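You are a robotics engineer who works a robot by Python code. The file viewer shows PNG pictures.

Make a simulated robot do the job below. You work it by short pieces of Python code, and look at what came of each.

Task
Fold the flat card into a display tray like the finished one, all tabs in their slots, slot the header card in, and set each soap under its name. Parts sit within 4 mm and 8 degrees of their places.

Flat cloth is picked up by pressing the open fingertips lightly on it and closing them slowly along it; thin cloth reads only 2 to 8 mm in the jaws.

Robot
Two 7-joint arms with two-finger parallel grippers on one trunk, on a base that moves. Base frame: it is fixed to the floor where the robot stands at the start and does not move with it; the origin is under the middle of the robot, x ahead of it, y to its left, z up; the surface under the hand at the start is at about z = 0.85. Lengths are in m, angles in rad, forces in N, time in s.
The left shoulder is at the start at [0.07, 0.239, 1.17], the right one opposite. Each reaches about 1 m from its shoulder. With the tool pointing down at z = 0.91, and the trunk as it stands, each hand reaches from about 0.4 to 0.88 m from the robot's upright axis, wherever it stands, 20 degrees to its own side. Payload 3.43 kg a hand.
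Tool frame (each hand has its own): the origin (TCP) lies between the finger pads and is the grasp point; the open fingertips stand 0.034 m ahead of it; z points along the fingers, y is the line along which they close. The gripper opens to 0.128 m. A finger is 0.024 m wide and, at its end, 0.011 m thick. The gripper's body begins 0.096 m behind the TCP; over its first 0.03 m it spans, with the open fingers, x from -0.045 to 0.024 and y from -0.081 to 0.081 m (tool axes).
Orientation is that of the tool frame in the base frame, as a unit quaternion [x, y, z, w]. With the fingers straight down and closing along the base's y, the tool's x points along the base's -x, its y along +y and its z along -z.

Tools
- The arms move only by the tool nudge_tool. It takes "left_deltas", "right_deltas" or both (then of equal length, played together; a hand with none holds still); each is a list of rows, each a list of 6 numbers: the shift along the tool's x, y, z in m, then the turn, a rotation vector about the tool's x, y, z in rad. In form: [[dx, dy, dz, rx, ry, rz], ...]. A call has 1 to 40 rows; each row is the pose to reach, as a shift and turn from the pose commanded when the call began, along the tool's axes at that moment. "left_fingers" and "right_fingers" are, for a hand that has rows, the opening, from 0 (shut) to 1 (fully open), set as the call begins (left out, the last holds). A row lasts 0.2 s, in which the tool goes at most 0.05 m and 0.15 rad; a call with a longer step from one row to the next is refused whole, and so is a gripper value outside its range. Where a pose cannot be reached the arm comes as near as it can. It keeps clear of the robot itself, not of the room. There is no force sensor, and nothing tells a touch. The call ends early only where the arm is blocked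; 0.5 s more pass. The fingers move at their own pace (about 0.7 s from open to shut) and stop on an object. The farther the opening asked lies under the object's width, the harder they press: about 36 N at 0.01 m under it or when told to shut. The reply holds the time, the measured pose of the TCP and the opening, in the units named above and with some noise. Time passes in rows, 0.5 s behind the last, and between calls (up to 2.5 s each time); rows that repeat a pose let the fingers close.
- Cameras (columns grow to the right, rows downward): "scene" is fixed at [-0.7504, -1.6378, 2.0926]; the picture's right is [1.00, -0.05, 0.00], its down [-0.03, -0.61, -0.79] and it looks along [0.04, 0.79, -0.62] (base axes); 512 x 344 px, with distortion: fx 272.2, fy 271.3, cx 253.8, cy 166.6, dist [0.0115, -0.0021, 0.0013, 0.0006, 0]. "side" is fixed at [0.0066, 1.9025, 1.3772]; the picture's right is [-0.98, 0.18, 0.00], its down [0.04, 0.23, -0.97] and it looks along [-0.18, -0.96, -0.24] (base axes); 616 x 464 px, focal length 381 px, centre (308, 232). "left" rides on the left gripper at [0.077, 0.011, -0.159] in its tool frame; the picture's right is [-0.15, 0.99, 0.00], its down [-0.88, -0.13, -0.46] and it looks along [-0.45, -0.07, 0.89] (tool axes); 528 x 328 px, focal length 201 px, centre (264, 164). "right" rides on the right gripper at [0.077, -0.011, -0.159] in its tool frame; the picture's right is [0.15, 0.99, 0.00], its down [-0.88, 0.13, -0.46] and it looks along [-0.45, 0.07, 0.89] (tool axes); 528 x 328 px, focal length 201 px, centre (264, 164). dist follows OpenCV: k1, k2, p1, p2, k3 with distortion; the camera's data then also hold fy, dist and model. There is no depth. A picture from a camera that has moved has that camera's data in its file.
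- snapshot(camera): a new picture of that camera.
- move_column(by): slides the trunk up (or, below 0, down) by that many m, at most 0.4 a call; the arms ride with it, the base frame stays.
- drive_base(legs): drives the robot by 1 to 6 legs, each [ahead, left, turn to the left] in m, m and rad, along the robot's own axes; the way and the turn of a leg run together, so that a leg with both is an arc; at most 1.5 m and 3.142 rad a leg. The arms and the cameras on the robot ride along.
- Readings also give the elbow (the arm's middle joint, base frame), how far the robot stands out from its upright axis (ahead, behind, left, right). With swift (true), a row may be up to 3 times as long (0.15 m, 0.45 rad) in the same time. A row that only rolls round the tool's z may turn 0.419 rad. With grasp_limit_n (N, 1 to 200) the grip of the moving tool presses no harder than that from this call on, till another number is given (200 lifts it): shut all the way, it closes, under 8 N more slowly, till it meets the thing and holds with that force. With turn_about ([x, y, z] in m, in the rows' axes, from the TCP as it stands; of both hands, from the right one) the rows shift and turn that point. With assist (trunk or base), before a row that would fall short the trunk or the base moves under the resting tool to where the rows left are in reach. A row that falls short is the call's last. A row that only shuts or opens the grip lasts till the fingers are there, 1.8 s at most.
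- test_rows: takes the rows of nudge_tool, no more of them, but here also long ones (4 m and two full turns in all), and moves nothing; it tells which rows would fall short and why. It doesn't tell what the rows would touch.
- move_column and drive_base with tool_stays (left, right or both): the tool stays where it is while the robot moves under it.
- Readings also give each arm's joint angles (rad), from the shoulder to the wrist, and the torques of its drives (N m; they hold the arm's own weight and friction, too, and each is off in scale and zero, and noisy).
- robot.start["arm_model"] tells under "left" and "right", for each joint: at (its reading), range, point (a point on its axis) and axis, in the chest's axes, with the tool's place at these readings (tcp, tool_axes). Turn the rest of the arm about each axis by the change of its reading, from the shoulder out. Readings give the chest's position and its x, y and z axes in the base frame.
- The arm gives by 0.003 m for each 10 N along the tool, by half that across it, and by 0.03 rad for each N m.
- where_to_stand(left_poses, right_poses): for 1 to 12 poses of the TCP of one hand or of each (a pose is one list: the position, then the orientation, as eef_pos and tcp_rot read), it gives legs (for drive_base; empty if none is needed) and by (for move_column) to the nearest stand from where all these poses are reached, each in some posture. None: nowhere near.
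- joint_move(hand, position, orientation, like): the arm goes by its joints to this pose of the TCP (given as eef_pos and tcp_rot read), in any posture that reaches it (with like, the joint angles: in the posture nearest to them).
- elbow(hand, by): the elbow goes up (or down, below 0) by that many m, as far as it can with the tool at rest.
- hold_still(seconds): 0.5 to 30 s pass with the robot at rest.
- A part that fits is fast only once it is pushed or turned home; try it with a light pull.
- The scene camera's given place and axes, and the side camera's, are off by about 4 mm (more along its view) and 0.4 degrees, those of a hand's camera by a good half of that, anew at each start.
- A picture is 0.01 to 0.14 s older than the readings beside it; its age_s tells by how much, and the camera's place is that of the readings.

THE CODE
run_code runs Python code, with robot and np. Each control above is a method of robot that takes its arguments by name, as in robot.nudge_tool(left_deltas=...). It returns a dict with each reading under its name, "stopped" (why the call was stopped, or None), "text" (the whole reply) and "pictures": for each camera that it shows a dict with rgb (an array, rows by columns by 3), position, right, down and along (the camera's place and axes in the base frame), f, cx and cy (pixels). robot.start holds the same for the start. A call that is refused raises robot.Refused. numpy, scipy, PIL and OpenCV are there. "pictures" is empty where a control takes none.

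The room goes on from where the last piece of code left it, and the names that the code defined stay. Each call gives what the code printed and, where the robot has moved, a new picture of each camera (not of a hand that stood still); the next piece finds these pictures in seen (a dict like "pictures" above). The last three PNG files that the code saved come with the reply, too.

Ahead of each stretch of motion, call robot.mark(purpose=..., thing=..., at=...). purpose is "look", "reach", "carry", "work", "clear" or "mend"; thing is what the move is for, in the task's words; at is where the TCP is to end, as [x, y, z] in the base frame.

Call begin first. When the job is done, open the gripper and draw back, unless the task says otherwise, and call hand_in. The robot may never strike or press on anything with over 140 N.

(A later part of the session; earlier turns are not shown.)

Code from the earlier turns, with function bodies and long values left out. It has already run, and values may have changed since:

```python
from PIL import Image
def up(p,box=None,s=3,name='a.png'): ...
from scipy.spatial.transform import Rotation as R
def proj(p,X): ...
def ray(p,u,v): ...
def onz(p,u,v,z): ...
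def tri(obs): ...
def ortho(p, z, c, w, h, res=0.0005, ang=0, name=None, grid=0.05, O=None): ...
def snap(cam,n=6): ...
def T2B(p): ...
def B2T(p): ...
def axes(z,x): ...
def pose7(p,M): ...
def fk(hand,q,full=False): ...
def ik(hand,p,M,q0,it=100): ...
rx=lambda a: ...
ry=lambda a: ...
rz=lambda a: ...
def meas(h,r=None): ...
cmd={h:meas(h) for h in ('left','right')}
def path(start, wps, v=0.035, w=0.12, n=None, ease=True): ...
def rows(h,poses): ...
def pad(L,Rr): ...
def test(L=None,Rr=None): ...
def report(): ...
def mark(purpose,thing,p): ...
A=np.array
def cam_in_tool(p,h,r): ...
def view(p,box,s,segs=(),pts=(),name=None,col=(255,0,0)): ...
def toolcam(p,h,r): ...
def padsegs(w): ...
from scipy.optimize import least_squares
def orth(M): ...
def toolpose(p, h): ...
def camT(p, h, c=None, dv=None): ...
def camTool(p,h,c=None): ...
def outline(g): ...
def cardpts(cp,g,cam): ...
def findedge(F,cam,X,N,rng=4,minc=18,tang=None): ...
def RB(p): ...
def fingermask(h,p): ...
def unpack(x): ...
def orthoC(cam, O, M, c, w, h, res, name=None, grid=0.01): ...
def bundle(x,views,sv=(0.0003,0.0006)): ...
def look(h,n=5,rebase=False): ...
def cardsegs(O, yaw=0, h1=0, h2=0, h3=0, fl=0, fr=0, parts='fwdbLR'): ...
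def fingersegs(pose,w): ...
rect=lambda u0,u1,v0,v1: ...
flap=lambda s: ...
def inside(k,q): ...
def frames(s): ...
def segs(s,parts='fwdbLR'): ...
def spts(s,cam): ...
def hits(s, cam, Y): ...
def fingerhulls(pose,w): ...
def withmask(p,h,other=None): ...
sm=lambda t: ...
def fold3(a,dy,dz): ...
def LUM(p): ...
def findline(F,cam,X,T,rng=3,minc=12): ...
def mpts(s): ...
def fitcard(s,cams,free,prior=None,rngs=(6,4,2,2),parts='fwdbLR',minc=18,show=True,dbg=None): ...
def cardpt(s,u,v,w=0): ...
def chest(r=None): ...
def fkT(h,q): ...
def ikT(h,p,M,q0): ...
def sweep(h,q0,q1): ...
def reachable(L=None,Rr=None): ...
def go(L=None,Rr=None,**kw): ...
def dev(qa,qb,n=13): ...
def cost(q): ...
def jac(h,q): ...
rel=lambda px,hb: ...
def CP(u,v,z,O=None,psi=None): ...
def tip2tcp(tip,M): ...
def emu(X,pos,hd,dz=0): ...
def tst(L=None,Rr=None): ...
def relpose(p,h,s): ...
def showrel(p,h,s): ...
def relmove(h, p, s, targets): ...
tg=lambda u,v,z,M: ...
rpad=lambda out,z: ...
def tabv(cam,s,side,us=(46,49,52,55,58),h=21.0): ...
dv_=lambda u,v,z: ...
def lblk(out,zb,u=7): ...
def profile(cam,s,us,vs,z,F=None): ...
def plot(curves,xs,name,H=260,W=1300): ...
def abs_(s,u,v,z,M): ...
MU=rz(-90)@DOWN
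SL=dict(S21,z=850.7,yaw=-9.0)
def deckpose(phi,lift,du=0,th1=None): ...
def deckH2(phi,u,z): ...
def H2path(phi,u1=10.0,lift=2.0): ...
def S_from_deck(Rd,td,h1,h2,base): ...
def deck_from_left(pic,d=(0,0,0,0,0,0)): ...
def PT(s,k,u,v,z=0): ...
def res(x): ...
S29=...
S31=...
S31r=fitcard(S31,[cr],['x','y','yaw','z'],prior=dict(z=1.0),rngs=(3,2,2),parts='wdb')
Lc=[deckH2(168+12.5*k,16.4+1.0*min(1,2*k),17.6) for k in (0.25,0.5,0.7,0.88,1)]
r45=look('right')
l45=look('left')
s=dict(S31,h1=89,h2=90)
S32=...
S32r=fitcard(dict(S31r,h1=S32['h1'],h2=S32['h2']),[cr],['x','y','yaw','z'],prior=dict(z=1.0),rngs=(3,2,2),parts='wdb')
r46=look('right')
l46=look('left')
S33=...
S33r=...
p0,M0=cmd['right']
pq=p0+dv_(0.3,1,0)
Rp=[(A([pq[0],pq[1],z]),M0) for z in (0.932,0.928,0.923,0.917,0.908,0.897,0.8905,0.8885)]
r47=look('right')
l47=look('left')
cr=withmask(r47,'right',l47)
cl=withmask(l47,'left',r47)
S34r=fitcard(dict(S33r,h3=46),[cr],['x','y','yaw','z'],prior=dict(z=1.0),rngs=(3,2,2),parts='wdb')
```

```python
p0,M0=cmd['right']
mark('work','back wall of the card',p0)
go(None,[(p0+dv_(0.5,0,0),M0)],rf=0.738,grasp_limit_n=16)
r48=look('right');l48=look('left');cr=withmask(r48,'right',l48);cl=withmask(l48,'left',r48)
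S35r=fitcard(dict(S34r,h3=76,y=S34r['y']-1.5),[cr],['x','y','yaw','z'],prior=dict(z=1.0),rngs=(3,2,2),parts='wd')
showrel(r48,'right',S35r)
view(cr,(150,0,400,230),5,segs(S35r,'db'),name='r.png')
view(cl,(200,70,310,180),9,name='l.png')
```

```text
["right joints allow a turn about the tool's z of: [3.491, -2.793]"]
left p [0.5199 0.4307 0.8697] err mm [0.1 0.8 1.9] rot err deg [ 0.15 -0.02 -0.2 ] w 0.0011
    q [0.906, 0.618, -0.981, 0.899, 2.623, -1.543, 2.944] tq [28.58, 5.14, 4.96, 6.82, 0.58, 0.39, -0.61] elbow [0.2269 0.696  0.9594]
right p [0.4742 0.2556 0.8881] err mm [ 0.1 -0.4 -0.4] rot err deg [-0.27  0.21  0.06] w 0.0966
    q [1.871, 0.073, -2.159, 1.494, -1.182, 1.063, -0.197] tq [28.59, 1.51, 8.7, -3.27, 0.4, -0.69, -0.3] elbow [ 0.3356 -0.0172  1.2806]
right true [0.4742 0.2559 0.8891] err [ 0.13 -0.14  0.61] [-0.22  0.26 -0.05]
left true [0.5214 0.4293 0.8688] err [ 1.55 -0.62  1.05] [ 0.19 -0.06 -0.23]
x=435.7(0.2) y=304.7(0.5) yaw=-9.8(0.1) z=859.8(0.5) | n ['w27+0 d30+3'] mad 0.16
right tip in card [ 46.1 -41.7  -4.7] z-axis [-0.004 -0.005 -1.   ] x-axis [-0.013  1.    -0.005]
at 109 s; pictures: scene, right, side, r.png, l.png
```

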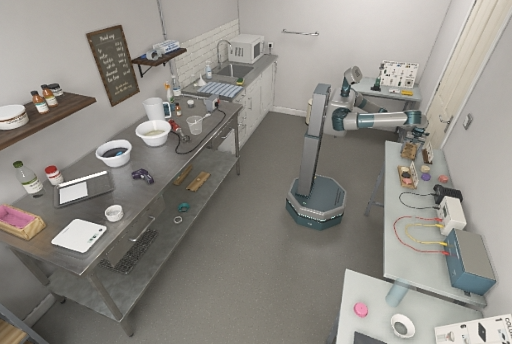

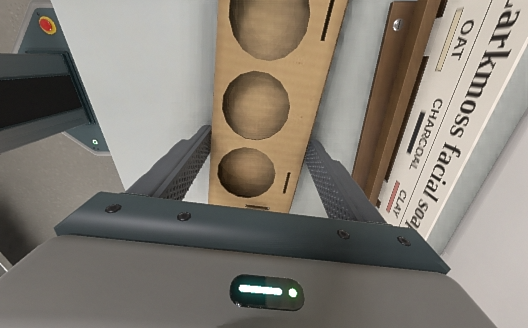

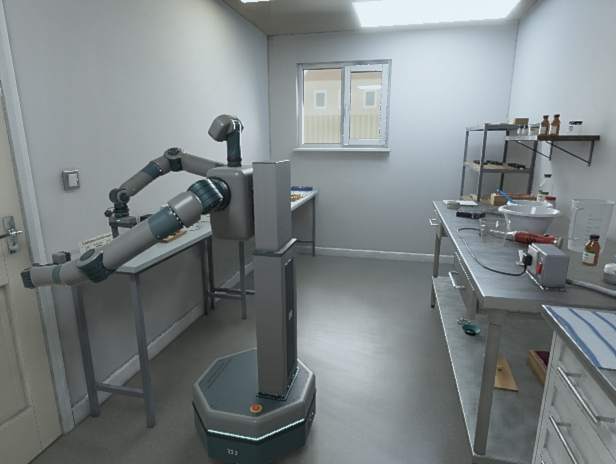

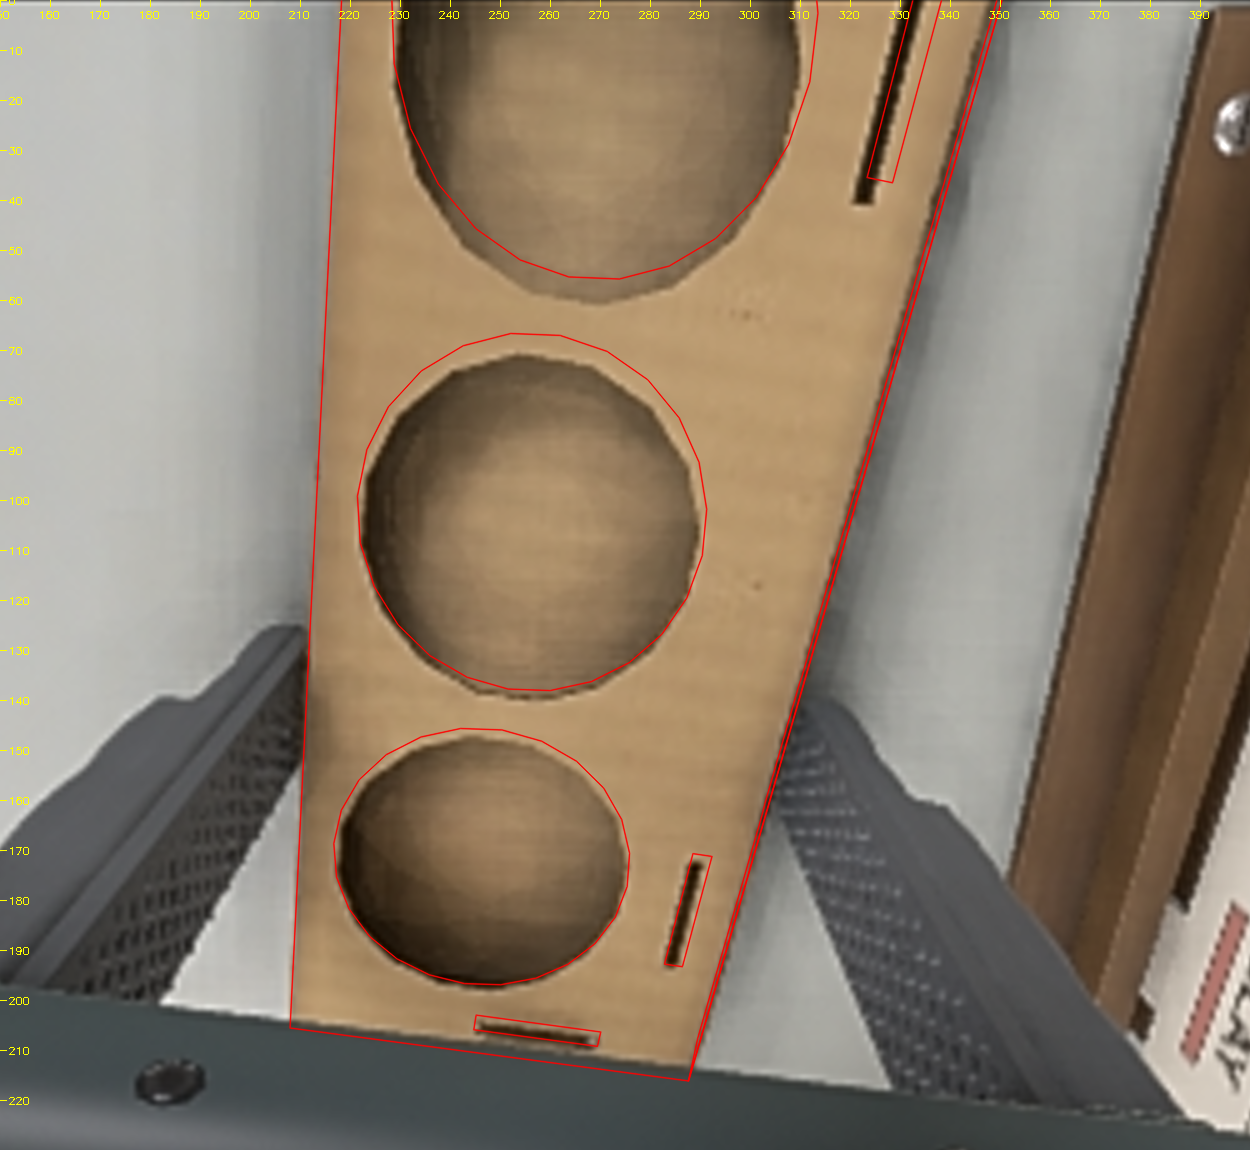

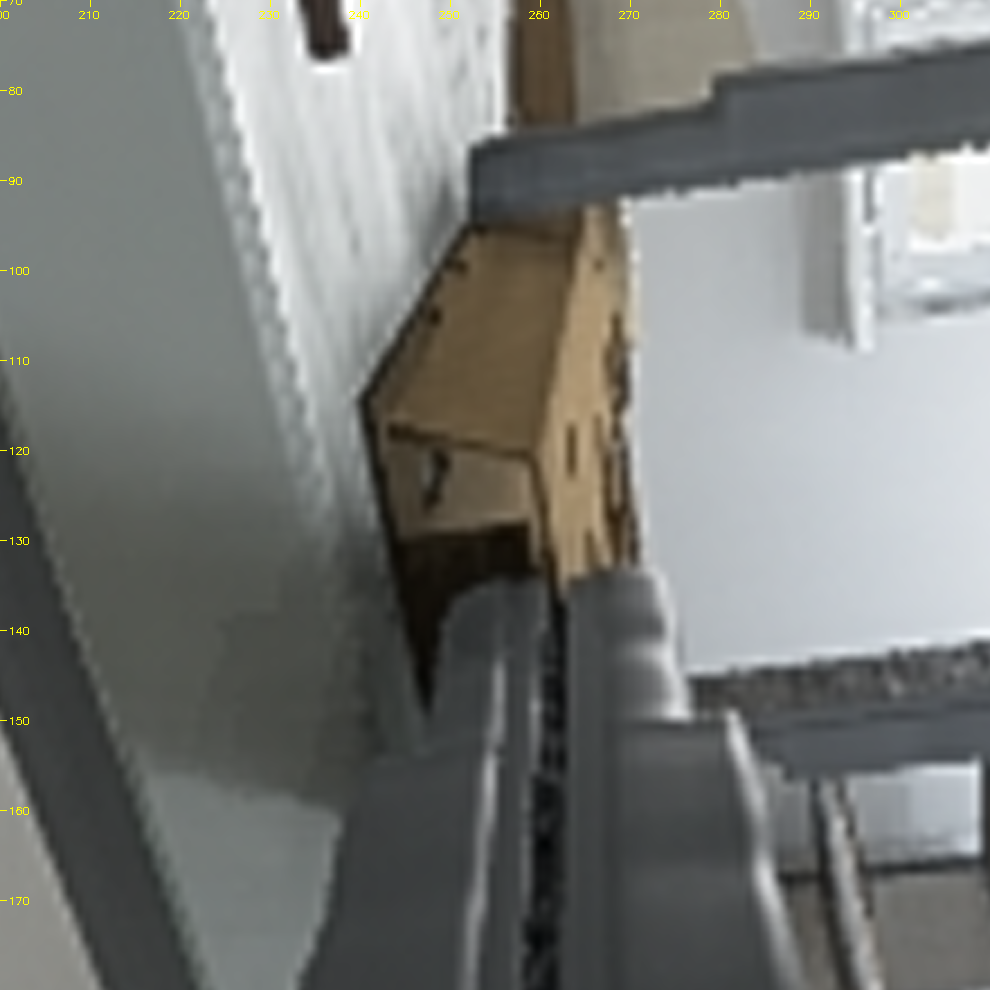

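```python
def deckpts():
    X=[];N=[];T=[]
    for vc in (-66,0,66):
        for a in np.radians(np.arange(0,360,7.5)+3):
            X.append([-35.6+28.9*np.cos(a),vc+28.9*np.sin(a),-0.75]);N.append([-np.cos(a),-np.sin(a),0]);T.append([-np.sin(a),np.cos(a),0])
    return A(X)*1e-3,A(N),A(T)
DX,DN,DT=deckpts()
def fitdeck(Rd,td,cams,rngs=(5,3,2,2),sig=(5,5,5,3,3,3),minc=7,show=True):
    x=np.zeros(6)
    def pose(x):
        c0=td+Rd@A([-0.0438,0,0]);R2=Rd@R.from_rotvec(np.radians(x[3:])).as_matrix()
        return R2,c0+Rd@x[:3]*1e-3-R2@A([-0.0438,0,0])
    for rng in rngs:
        R2,t2=pose(x);obs=[]
        for cam in cams:
            uv,n,ok=findedge(LUM(cam),cam,DX@R2.T+t2,DN@R2.T,rng,minc=minc,tang=DT@R2.T)
            if 'mask' in cam:
                ii=np.clip(uv.astype(int),0,[527,327]);ok&=cam['mask'][ii[:,1],ii[:,0]]==0
            obs.append((uv,n,ok))
        def res(x):
            R2,t2=pose(x)
            return np.concatenate([((proj(c,DX@R2.T+t2)-uv)*n).sum(1)[ok]/0.3 for c,(uv,n,ok) in zip(cams,obs)]+[x/A(sig)])
        r=least_squares(res,x,loss='cauchy');x=r.x
    R2,t2=pose(x);sd=np.sqrt(np.diag(np.linalg.pinv(r.jac.T@r.jac)))
    Ru=R2@ry(180).T;e=R.from_matrix(Ru).as_euler('ZYX',degrees=True)
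    if show: print('deck H2',np.round(t2*1e3,1),'centre z %.1f'%((t2+R2@A([-0.0438,0,0]))[2]*1e3),'yaw/pitch/roll',np.round(e,2),'sd',np.round(sd,2),'n',[o[2].sum() for o in obs],'mad',np.round(np.median(abs(r.fun))*0.3,2))
    return R2,t2
for pic,o in ((r45,l45),(r46,l46),(r47,l47),(r48,l48)):
    cc=withmask(pic,'right',o);Rd,td=fitdeck(*frames(dict(S34r,y=301,x=435.5))['d'],[cc])
    t,M=toolpose(pic,'right');print('   tip in deck',np.round((Rd@ry(180).T).T@(t+M[:,2]*0.034-td)*1e3,1))
view(cc,(150,0,400,230),5,segs(S_from_deck(Rd,td,90,90,dict(S34r,h3=77)),'db'),name='r.png')
```

```text
deck H2 [435.7 299.9 868.9] centre z 868.2 yaw/pitch/roll [-8.77  1.01 -0.36] sd [0.13 0.07 0.49 0.53 1.05 0.16] n [np.int64(84)] mad 0.19
   tip in deck [ 28.3   0.1 -16.2]
deck H2 [438.7 301.  870.4] centre z 869.3 yaw/pitch/roll [-8.71  1.49  0.  ] sd [0.09 0.09 0.41 0.31 1.26 0.1 ] n [np.int64(109)] mad 0.2
   tip in deck [ 41.9 -38.6  32.8]
deck H2 [436.1 300.8 868.8] centre z 868.2 yaw/pitch/roll [-8.68  0.83 -0.01] sd [0.07 0.09 0.33 0.22 0.59 0.07] n [np.int64(124)] mad 0.2
   tip in deck [ 42.9 -37.4 -13.5]
deck H2 [434.5 301.2 872.2] centre z 871.9 yaw/pitch/roll [-9.64  0.38 -1.03] sd [0.08 0.09 0.38 0.26 0.67 0.08] n [np.int64(123)] mad 0.22
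   tip in deck [ 46.7 -37.9 -17.5]
at 109 s; pictures: r.png
```

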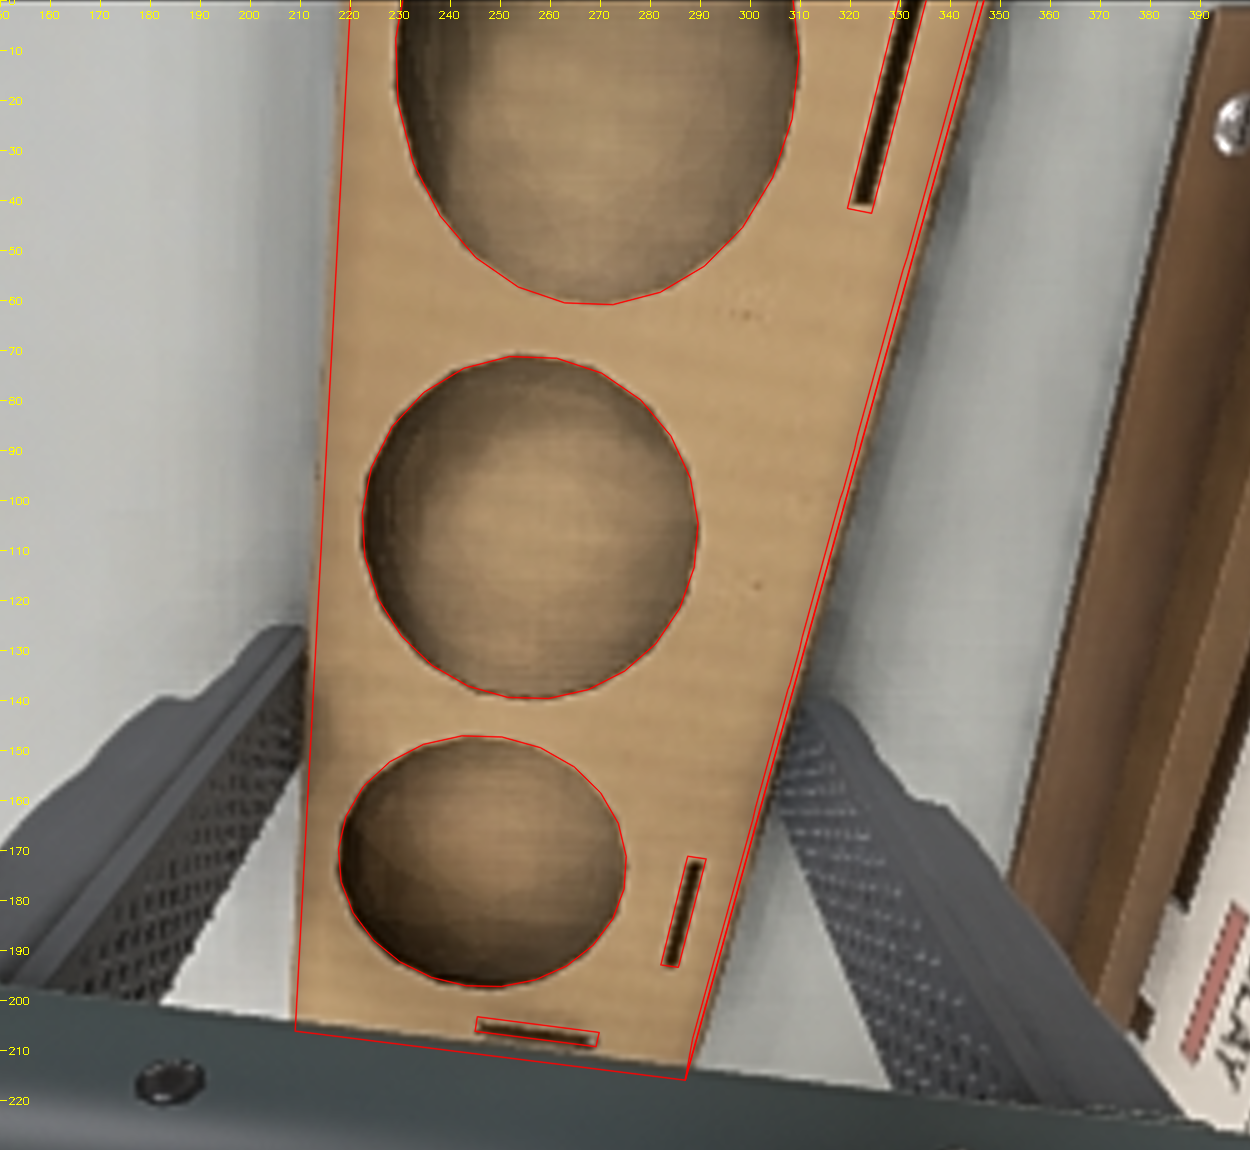

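```python
p0,M0=cmd['right']
mark('mend','back wall of the card',p0+A([0,0,0.0058]))
go(None,[(p0,M0),(p0+A([0,0,0.002]),M0),(p0+A([0,0,0.0058])+dv_(-0.5,0,0),M0)],rf=0.89,quiet=True)
r49=look('right');l49=look('left');cr=withmask(r49,'right',l49);cl=withmask(l49,'left',r49)
def tipdeck(pic,Rd,td,h='right'):
    t,M=toolpose(pic,h);Ru=Rd@ry(180).T;print('   tip in deck',np.round(Ru.T@(t+M[:,2]*0.034-td)*1e3,1),'z-axis',np.round(Ru.T@M[:,2],3),'y-axis',np.round(Ru.T@M[:,1],3))
Rd,td=fitdeck(Rd,td-A([0,0,0.003]),[cr]);tipdeck(r49,Rd,td)
view(cl,(200,70,310,180),9,name='l.png')
```

```text
["right joints allow a turn about the tool's z of: [3.491, -2.793]"]
right true [0.4732 0.2578 0.8941] err [-0.4   1.71 -0.23] [-0.2   0.19 -0.02]
left true [0.5202 0.43   0.8701] err [0.33 0.13 2.29] [ 0.17 -0.06  0.01]
deck H2 [436.1 301.5 868.2] centre z 868.0 yaw/pitch/roll [-9.31  0.17  0.04] sd [0.07 0.08 0.32 0.22 0.64 0.07] n [np.int64(124)] mad 0.21
   tip in deck [ 43.6 -37.3  -8. ] z-axis [ 0.    -0.005 -1.   ] y-axis [1.    0.005 0.   ]
at 110 s; pictures: scene, right, side, l.png
```

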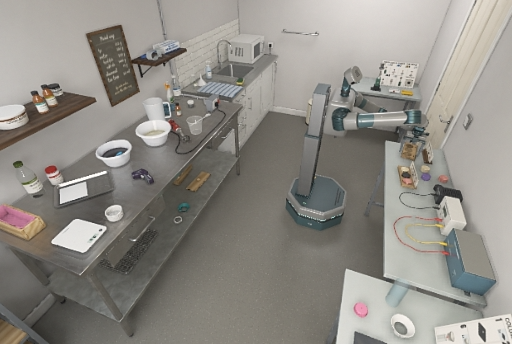

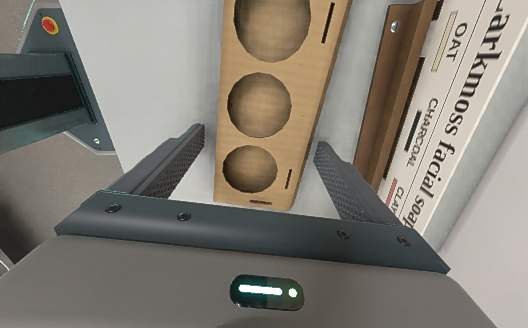

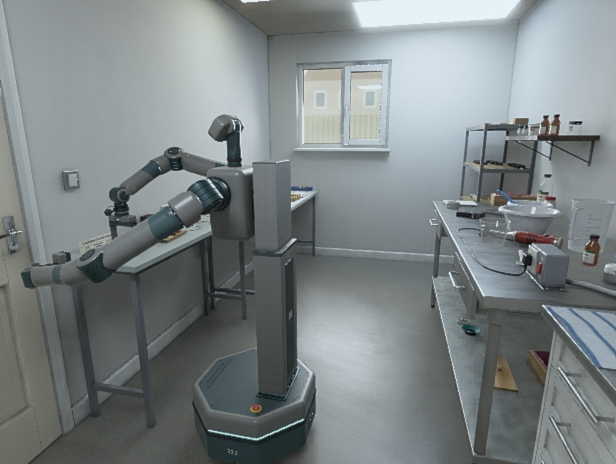

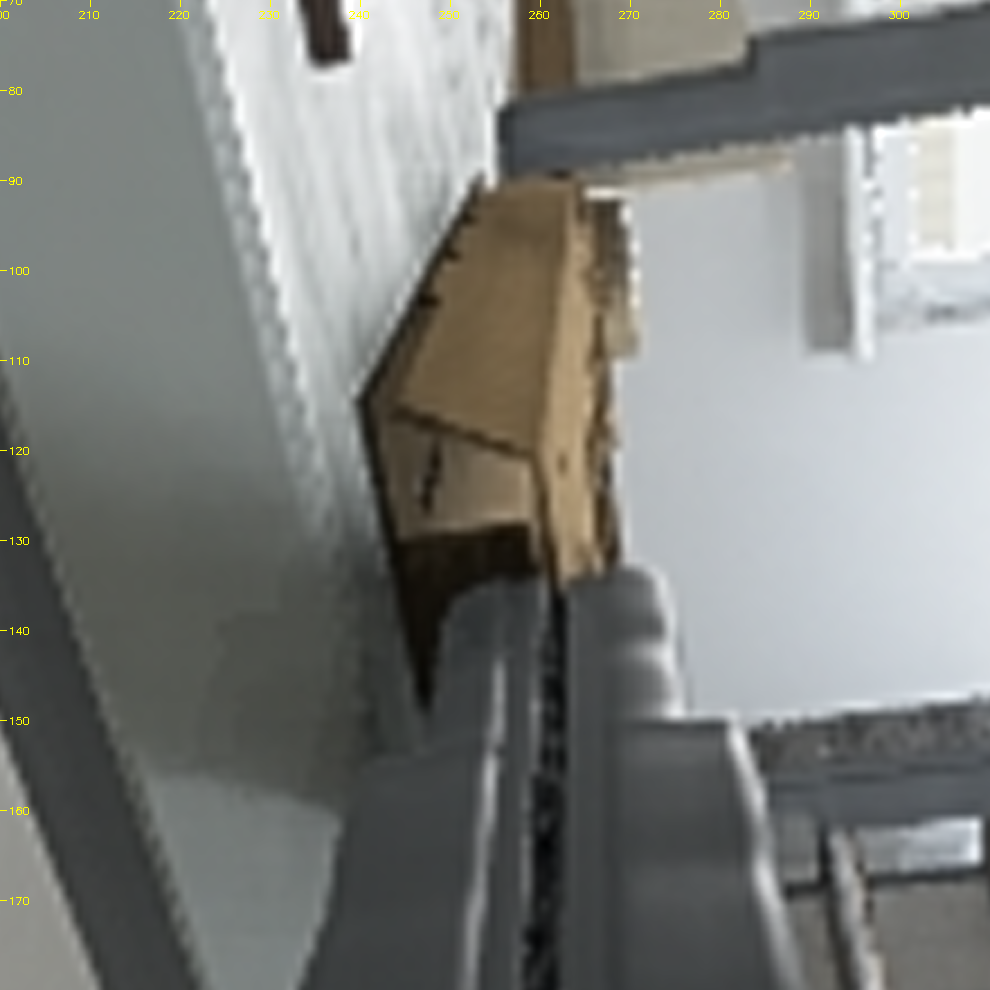

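```python
p0,M0=cmd['right'];pL,ML=cmd['left']
Rp=[(p0+A([0,0,-0.002]),M0),(p0+A([0,0,-0.0025]),M0)]
Lp=[(pL+A([0,0,-0.002]),ML),(pL+A([0,0,-0.004]),ML)]
mark('work','back wall of the card',Rp[-1][0])
r=go(Lp,Rp,rf=0.62,grasp_limit_n=22)
r50=look('right');l50=look('left');cr=withmask(r50,'right',l50);cl=withmask(l50,'left',r50)
Rd,td=fitdeck(Rd,td,[cr]);tipdeck(r50,Rd,td)
view(cl,(200,70,310,180),9,name='l.png')
view(cr,(150,0,400,230),5,name='r.png')
```

```text
["left joints allow a turn about the tool's z of: [6.109, -0.175]", "right joints allow a turn about the tool's z of: [3.491, -2.793]"]
left p [0.5206 0.4306 0.8679] err mm [0.8 0.7 4.1] rot err deg [-0.41 -0.18  0.06] w 0.0011
    q [0.902, 0.609, -0.977, 0.885, 2.625, -1.548, 2.936] tq [26.23, 4.64, 3.57, 5.14, -0.15, 0.49, -0.55] elbow [0.2284 0.6946 0.9574]
right p [0.4736 0.2555 0.8917] err mm [-0.  -0.6 -0.1] rot err deg [-0.32 -0.04 -0.09] w 0.0946
    q [1.876, 0.073, -2.155, 1.494, -1.18, 1.068, -0.195] tq [28.91, 2.4, 8.56, -3.83, 0.18, -0.49, -0.22] elbow [ 0.3331 -0.0137  1.2837]
right true [0.4747 0.2581 0.8925] err [1.09 2.   0.69] [-0.29 -0.04  0.05]
left true [0.5209 0.4299 0.8669] err [1.03 0.04 3.11] [-0.19 -0.17  0.08]
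deck H2 [435.4 303.2 867.5] centre z 867.5 yaw/pitch/roll [-9.81 -0.04  0.08] sd [0.07 0.08 0.38 0.26 0.63 0.07] n [np.int64(124)] mad 0.2
   tip in deck [ 46.4 -38.   -9. ] z-axis [ 0.001 -0.006 -1.   ] y-axis [1.    0.015 0.001]
at 111 s; pictures: scene, right, side, l.png, r.png
```

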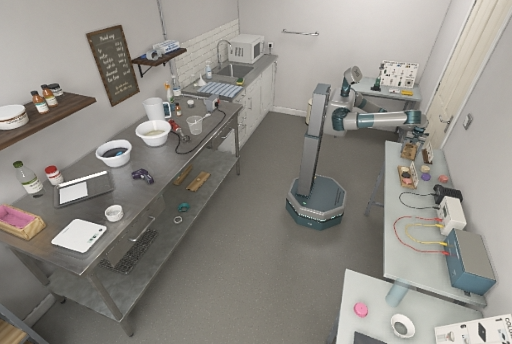

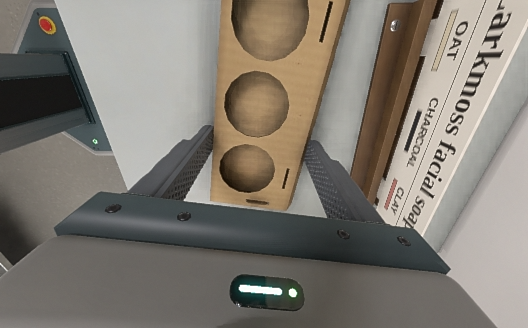

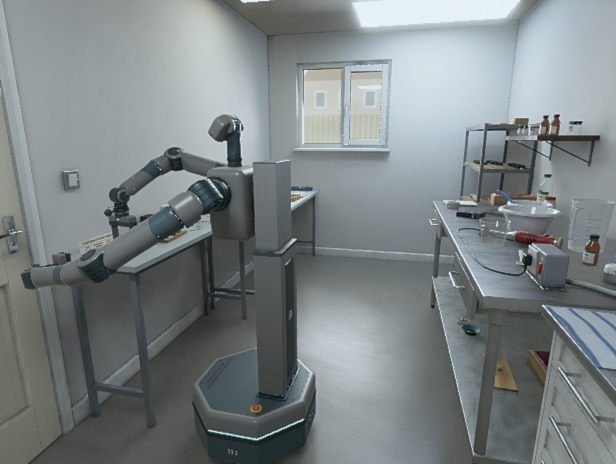

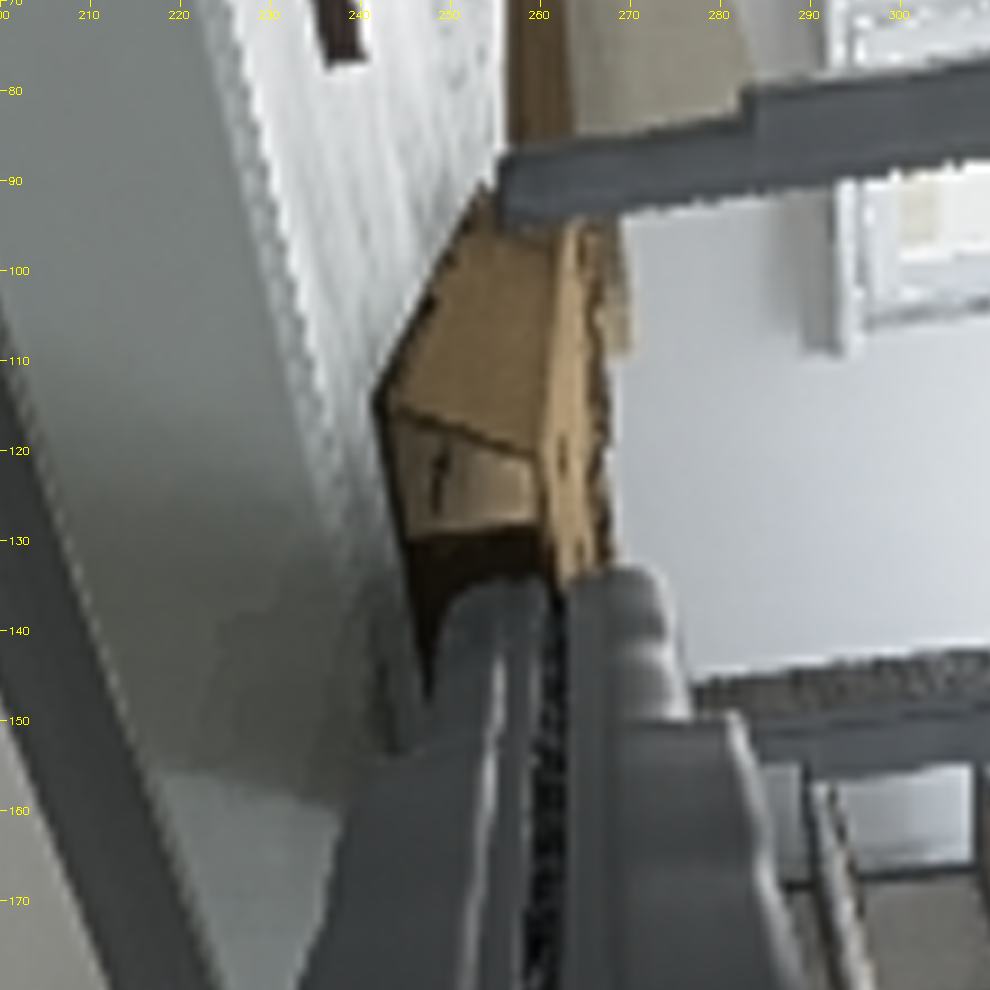

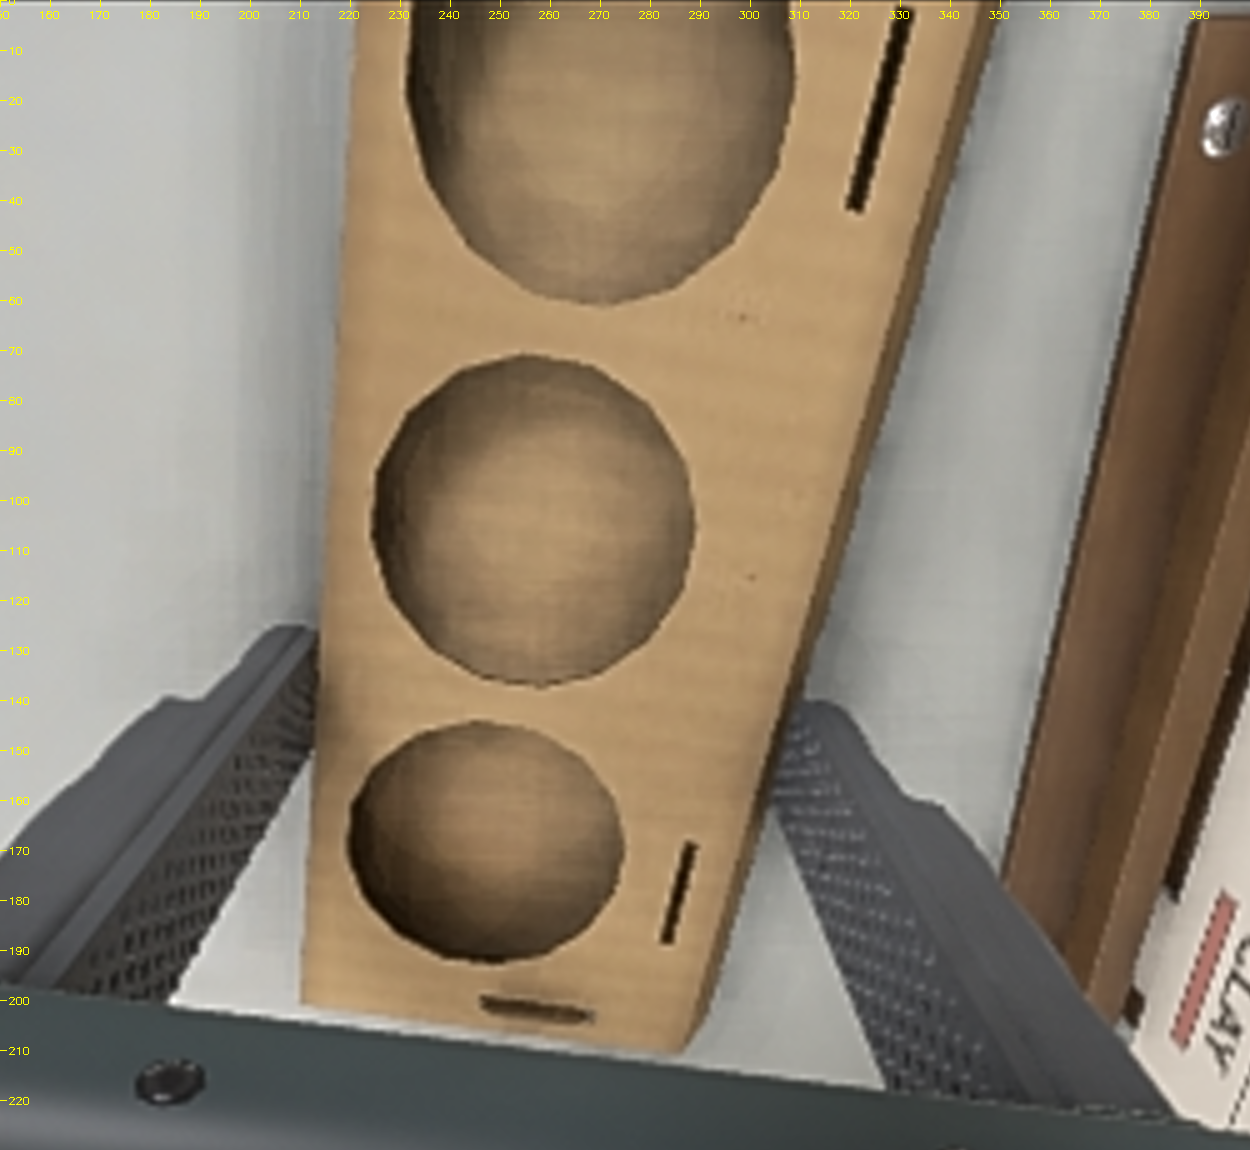

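```python
p0,M0=cmd['right'];pL,ML=cmd['left']
Lp=[(pL+A([0,0,0.002]),ML),(pL+A([0,0,0.0062]),ML)]
mark('mend','back wall of the card',p0)
r=go(Lp,[(p0,M0)],rf=0.79,quiet=True)
r51=look('right');l51=look('left');cr=withmask(r51,'right',l51);cl=withmask(l51,'left',r51)
Rd,td=fitdeck(Rd,td,[cr]);tipdeck(r51,Rd,td)
ims=[view(camT(q,'left'),(230,80,280,150),9) for q in (l48,l50,l51)]
Image.fromarray(np.hstack(ims)).save('l.png')
```

```text
["left joints allow a turn about the tool's z of: [6.109, -0.175]", "right joints allow a turn about the tool's z of: [3.491, -2.793]"]
right true [0.474  0.2567 0.8924] err [0.44 0.68 0.62] [ 0.06  0.3  -0.07]
left true [0.5201 0.431  0.8712] err [0.29 1.06 1.27] [ 0.16 -0.09  0.1 ]
deck H2 [433.9 302.4 869.9] centre z 869.7 yaw/pitch/roll [-9.85  0.21  0.47] sd [0.07 0.08 0.34 0.24 0.68 0.07] n [np.int64(124)] mad 0.21
   tip in deck [ 47.1 -38.2 -11. ] z-axis [-0.002 -0.008 -1.   ] y-axis [ 1.     0.013 -0.002]
at 112 s; pictures: scene, right, left, side, l.png
```

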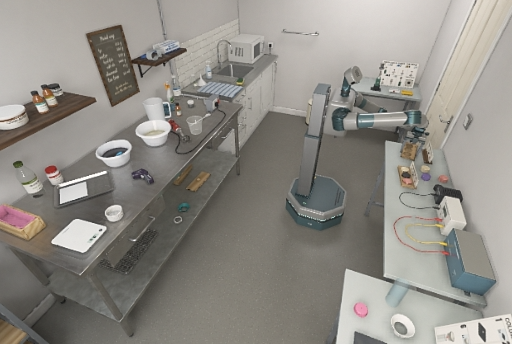

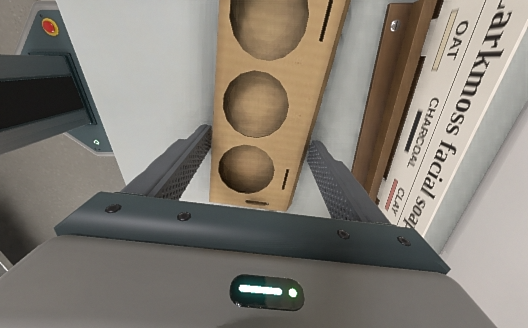

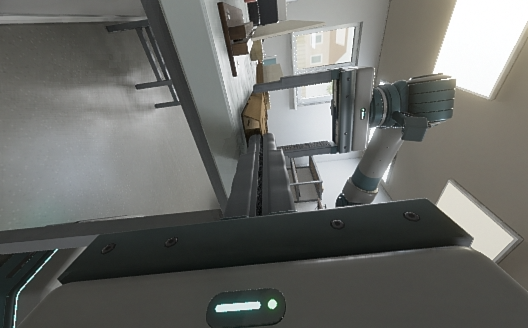

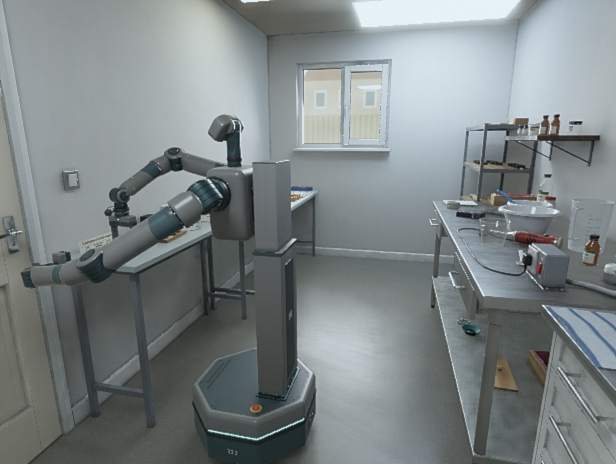

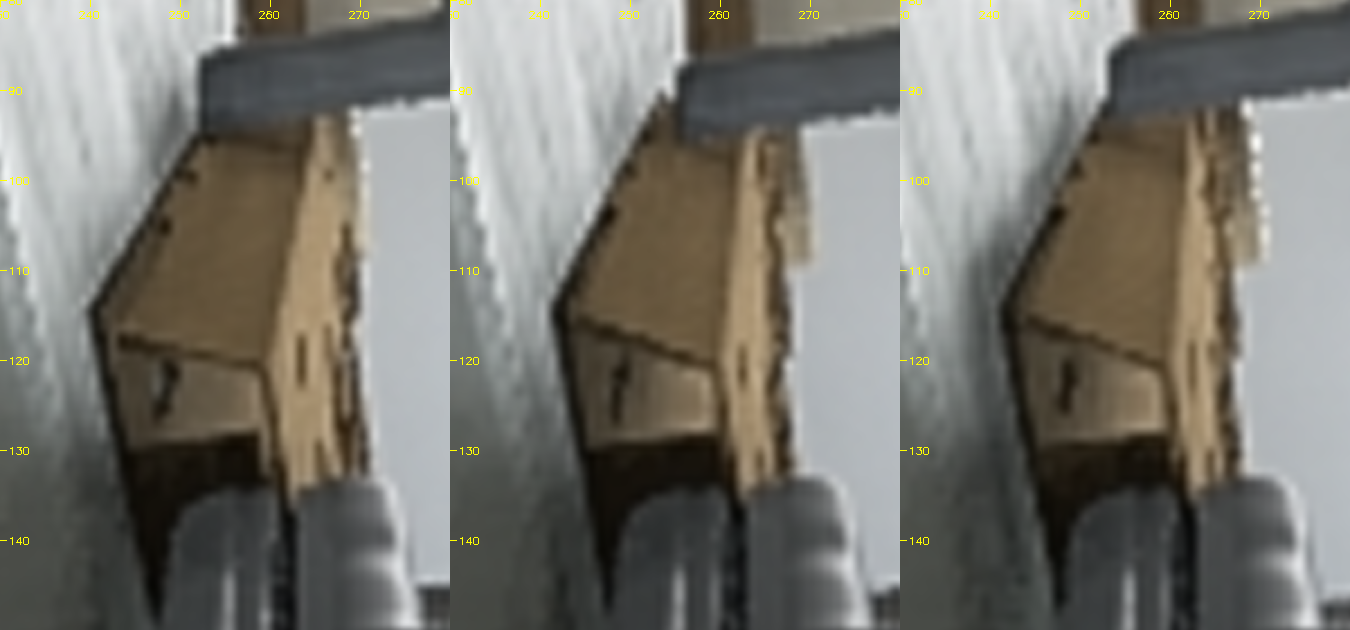

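```python
def sidefit(pic,x0=(92,88,66),verbose=True,name=None):
    cam=camT(pic,'left');Lm=LUM(cam)
    feats=[('f',[(u,104.8) for u in np.arange(82,94,1.5)],(1,0,0),'line'),('d',[(u,113) for u in np.arange(-85,-76,1.5)],(1,0,0),'line'),
           ('b',[(u,113) for u in np.arange(-14,-2,1.5)],(1,0,0),'line'),('L',[(79.9,v) for v in np.arange(3,13,1.5)],(0,1,0),'edge')]
    x=np.r_[x0,0,0,0]
    def mk(x): return S_from_deck(*deck_from_left(pic,(x[3],0,x[4],x[5],0,0)),x[0],x[1],dict(S29,h3=x[2]))
    for rng in (2,1.5,1.5):
        s=mk(x);F=frames(s);obs=[]
        for k,P_,T_,kind in feats:
            X=np.c_[A(P_)*1e-3,np.zeros(len(P_))]@F[k][0].T+F[k][1];T3=np.tile(F[k][0]@A(T_),(len(X),1))
            if kind=='line': obs.append(findline(Lm,cam,X,T3,rng,minc=3))
            else: obs.append(findedge(Lm,cam,X,np.tile(-F[k][0][:,0],(len(X),1)),rng,minc=8,tang=T3))
        def res(x):
            F=frames(mk(x));out=[]
            for (k,P_,T_,kind),(uv,n,ok) in zip(feats,obs):
                X=np.c_[A(P_)*1e-3,np.zeros(len(P_))]@F[k][0].T+F[k][1];out.append(((proj(cam,X)-uv)*n).sum(1)[ok]/0.2)
            return np.concatenate(out+[A([x[3]/0.2,x[4]/1.0,x[5]/1.0])])
        r=least_squares(res,x,loss='cauchy');x=r.x
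    s=mk(x);Rf_,O_=frames(s)['f'];H3=Rf_.T@(PT(s,'b',0,0)-O_)*1e3;tip=Rf_.T@(PT(s,'b',-18,0)-O_)*1e3
    print('h1,h2,h3',np.round(x[:3],1),'d',np.round(x[3:],1),'H3 u,z',np.round(H3[[0,2]],2),'tip',np.round(tip[[0,2]],2),[o[2].sum() for o in obs])
    return s,view(cam,(230,80,280,150),9,segs(s,'fdbL'))
out=[sidefit(q,x0) for q,x0 in ((l47,(92,88,46)),(l48,(92,88,75)),(l49,(92,88,66)),(l50,(92,89,66)),(l51,(92,88.5,66)))]
Image.fromarray(np.hstack([o[1] for o in out[1:]])).save('l.png')
```

```text
h1,h2,h3 [92.3 87.8 46.1] d [-0.1  0.   0. ] H3 u,z [88.31 17.64] tip [100.77   4.65] [np.int64(8), np.int64(5), np.int64(8), np.int64(7)]
h1,h2,h3 [93.8 86.2 71. ] d [-0.6  0.   0.1] H3 u,z [88.79 17.66] tip [94.63  0.64] [np.int64(8), np.int64(4), np.int64(7), np.int64(7)]
h1,h2,h3 [93.4 86.5 62.7] d [-0.5  0.   0. ] H3 u,z [88.66 17.86] tip [96.93  1.87] [np.int64(8), np.int64(6), np.int64(8), np.int64(7)]
h1,h2,h3 [94.1 86.8 62.6] d [-0.5  0.   0. ] H3 u,z [88.85 16.39] tip [96.88  0.28] [np.int64(8), np.int64(3), np.int64(8), np.int64(7)]
h1,h2,h3 [94.8 85.9 63.4] d [-0.8  0.   0.1] H3 u,z [89.09 16.57] tip [96.94  0.37] [np.int64(8), np.int64(3), np.int64(8), np.int64(7)]
at 112 s; pictures: l.png
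```

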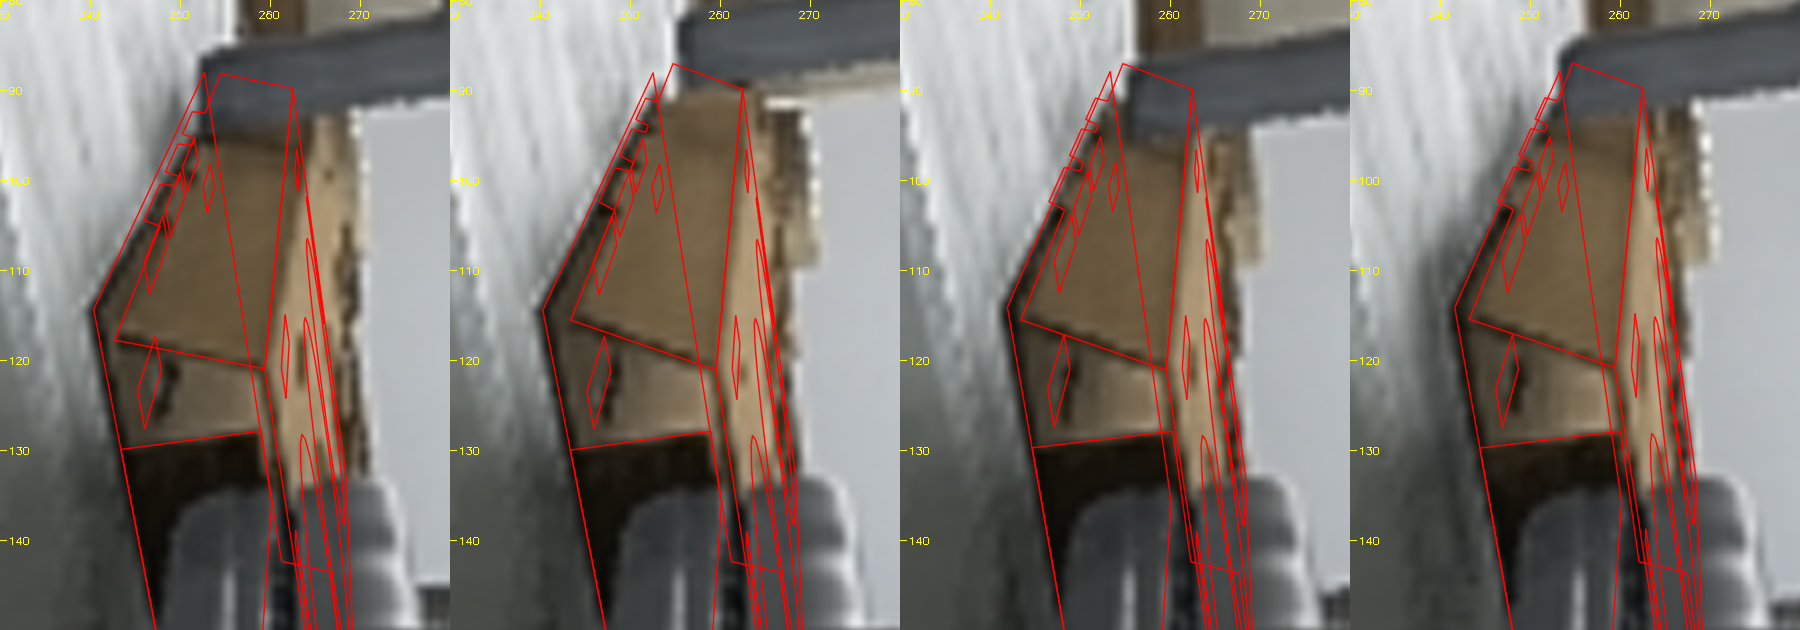

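```python
Ru=rz(-9.8);Od=A([0.4345,0.3015,0.8507])   # deck frame (H2) dropped to the floor's mid-plane
def dk(u,v,z,M): 
    t,M2=tg(u,v,z,M);return (Od+Ru@t,Ru@M2)
MT=ry(-7)@MU
print(MT[:,2])
p0,M0=cmd['right']
mark('mend','back wall of the card',dk(75.3,0,5.5,MT)[0])
go(None,[(p0+A([0,0,0.008]),M0),(p0+A([0,0,0.022])+dv_(2,3,0),M0)],rf=0.86,quiet=True)
Rp=path(cmd['right'],[dk(66,-12,36,ry(-4)@MU),dk(75.3,0,32,MT)],n=4)+[dk(75.3,0,z,MT) for z in (24,15,9)]
print(tst(None,Rp))
go(None,Rp,rf=0.385,quiet=True)
r52=look('right');l52=look('left');cr=withmask(r52,'right',l52);cl=withmask(l52,'left',r52)
Rd,td=fitdeck(Rd,td,[cr]);tipdeck(r52,Rd,td)
view(cr,(170,0,400,230),5,name='r.png')
view(cl,(200,70,310,180),9,name='l.png')
```

```text
[ 0.1219  0.     -0.9925]
["right joints allow a turn about the tool's z of: [3.491, -2.793]"]
ok
["right joints allow a turn about the tool's z of: [3.316, -2.793]"]
right true [0.5052 0.2908 0.8936] err [0.59 1.39 0.18] [-0.11  0.2  -0.02]
left true [0.5198 0.4317 0.8718] err [0.01 1.84 1.86] [ 0.04 -0.04  0.08]
deck H2 [433.7 302.  869.3] centre z 869.9 yaw/pitch/roll [-9.83 -0.72  0.98] sd [0.08 0.07 0.24 0.32 0.82 0.08] n [np.int64(95)] mad 0.19
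   tip in deck [ 76.3   0.9 -10.4] z-axis [ 0.106 -0.019 -0.994] y-axis [0.994 0.002 0.106]
at 115 s; pictures: scene, right, side, r.png, l.png
```

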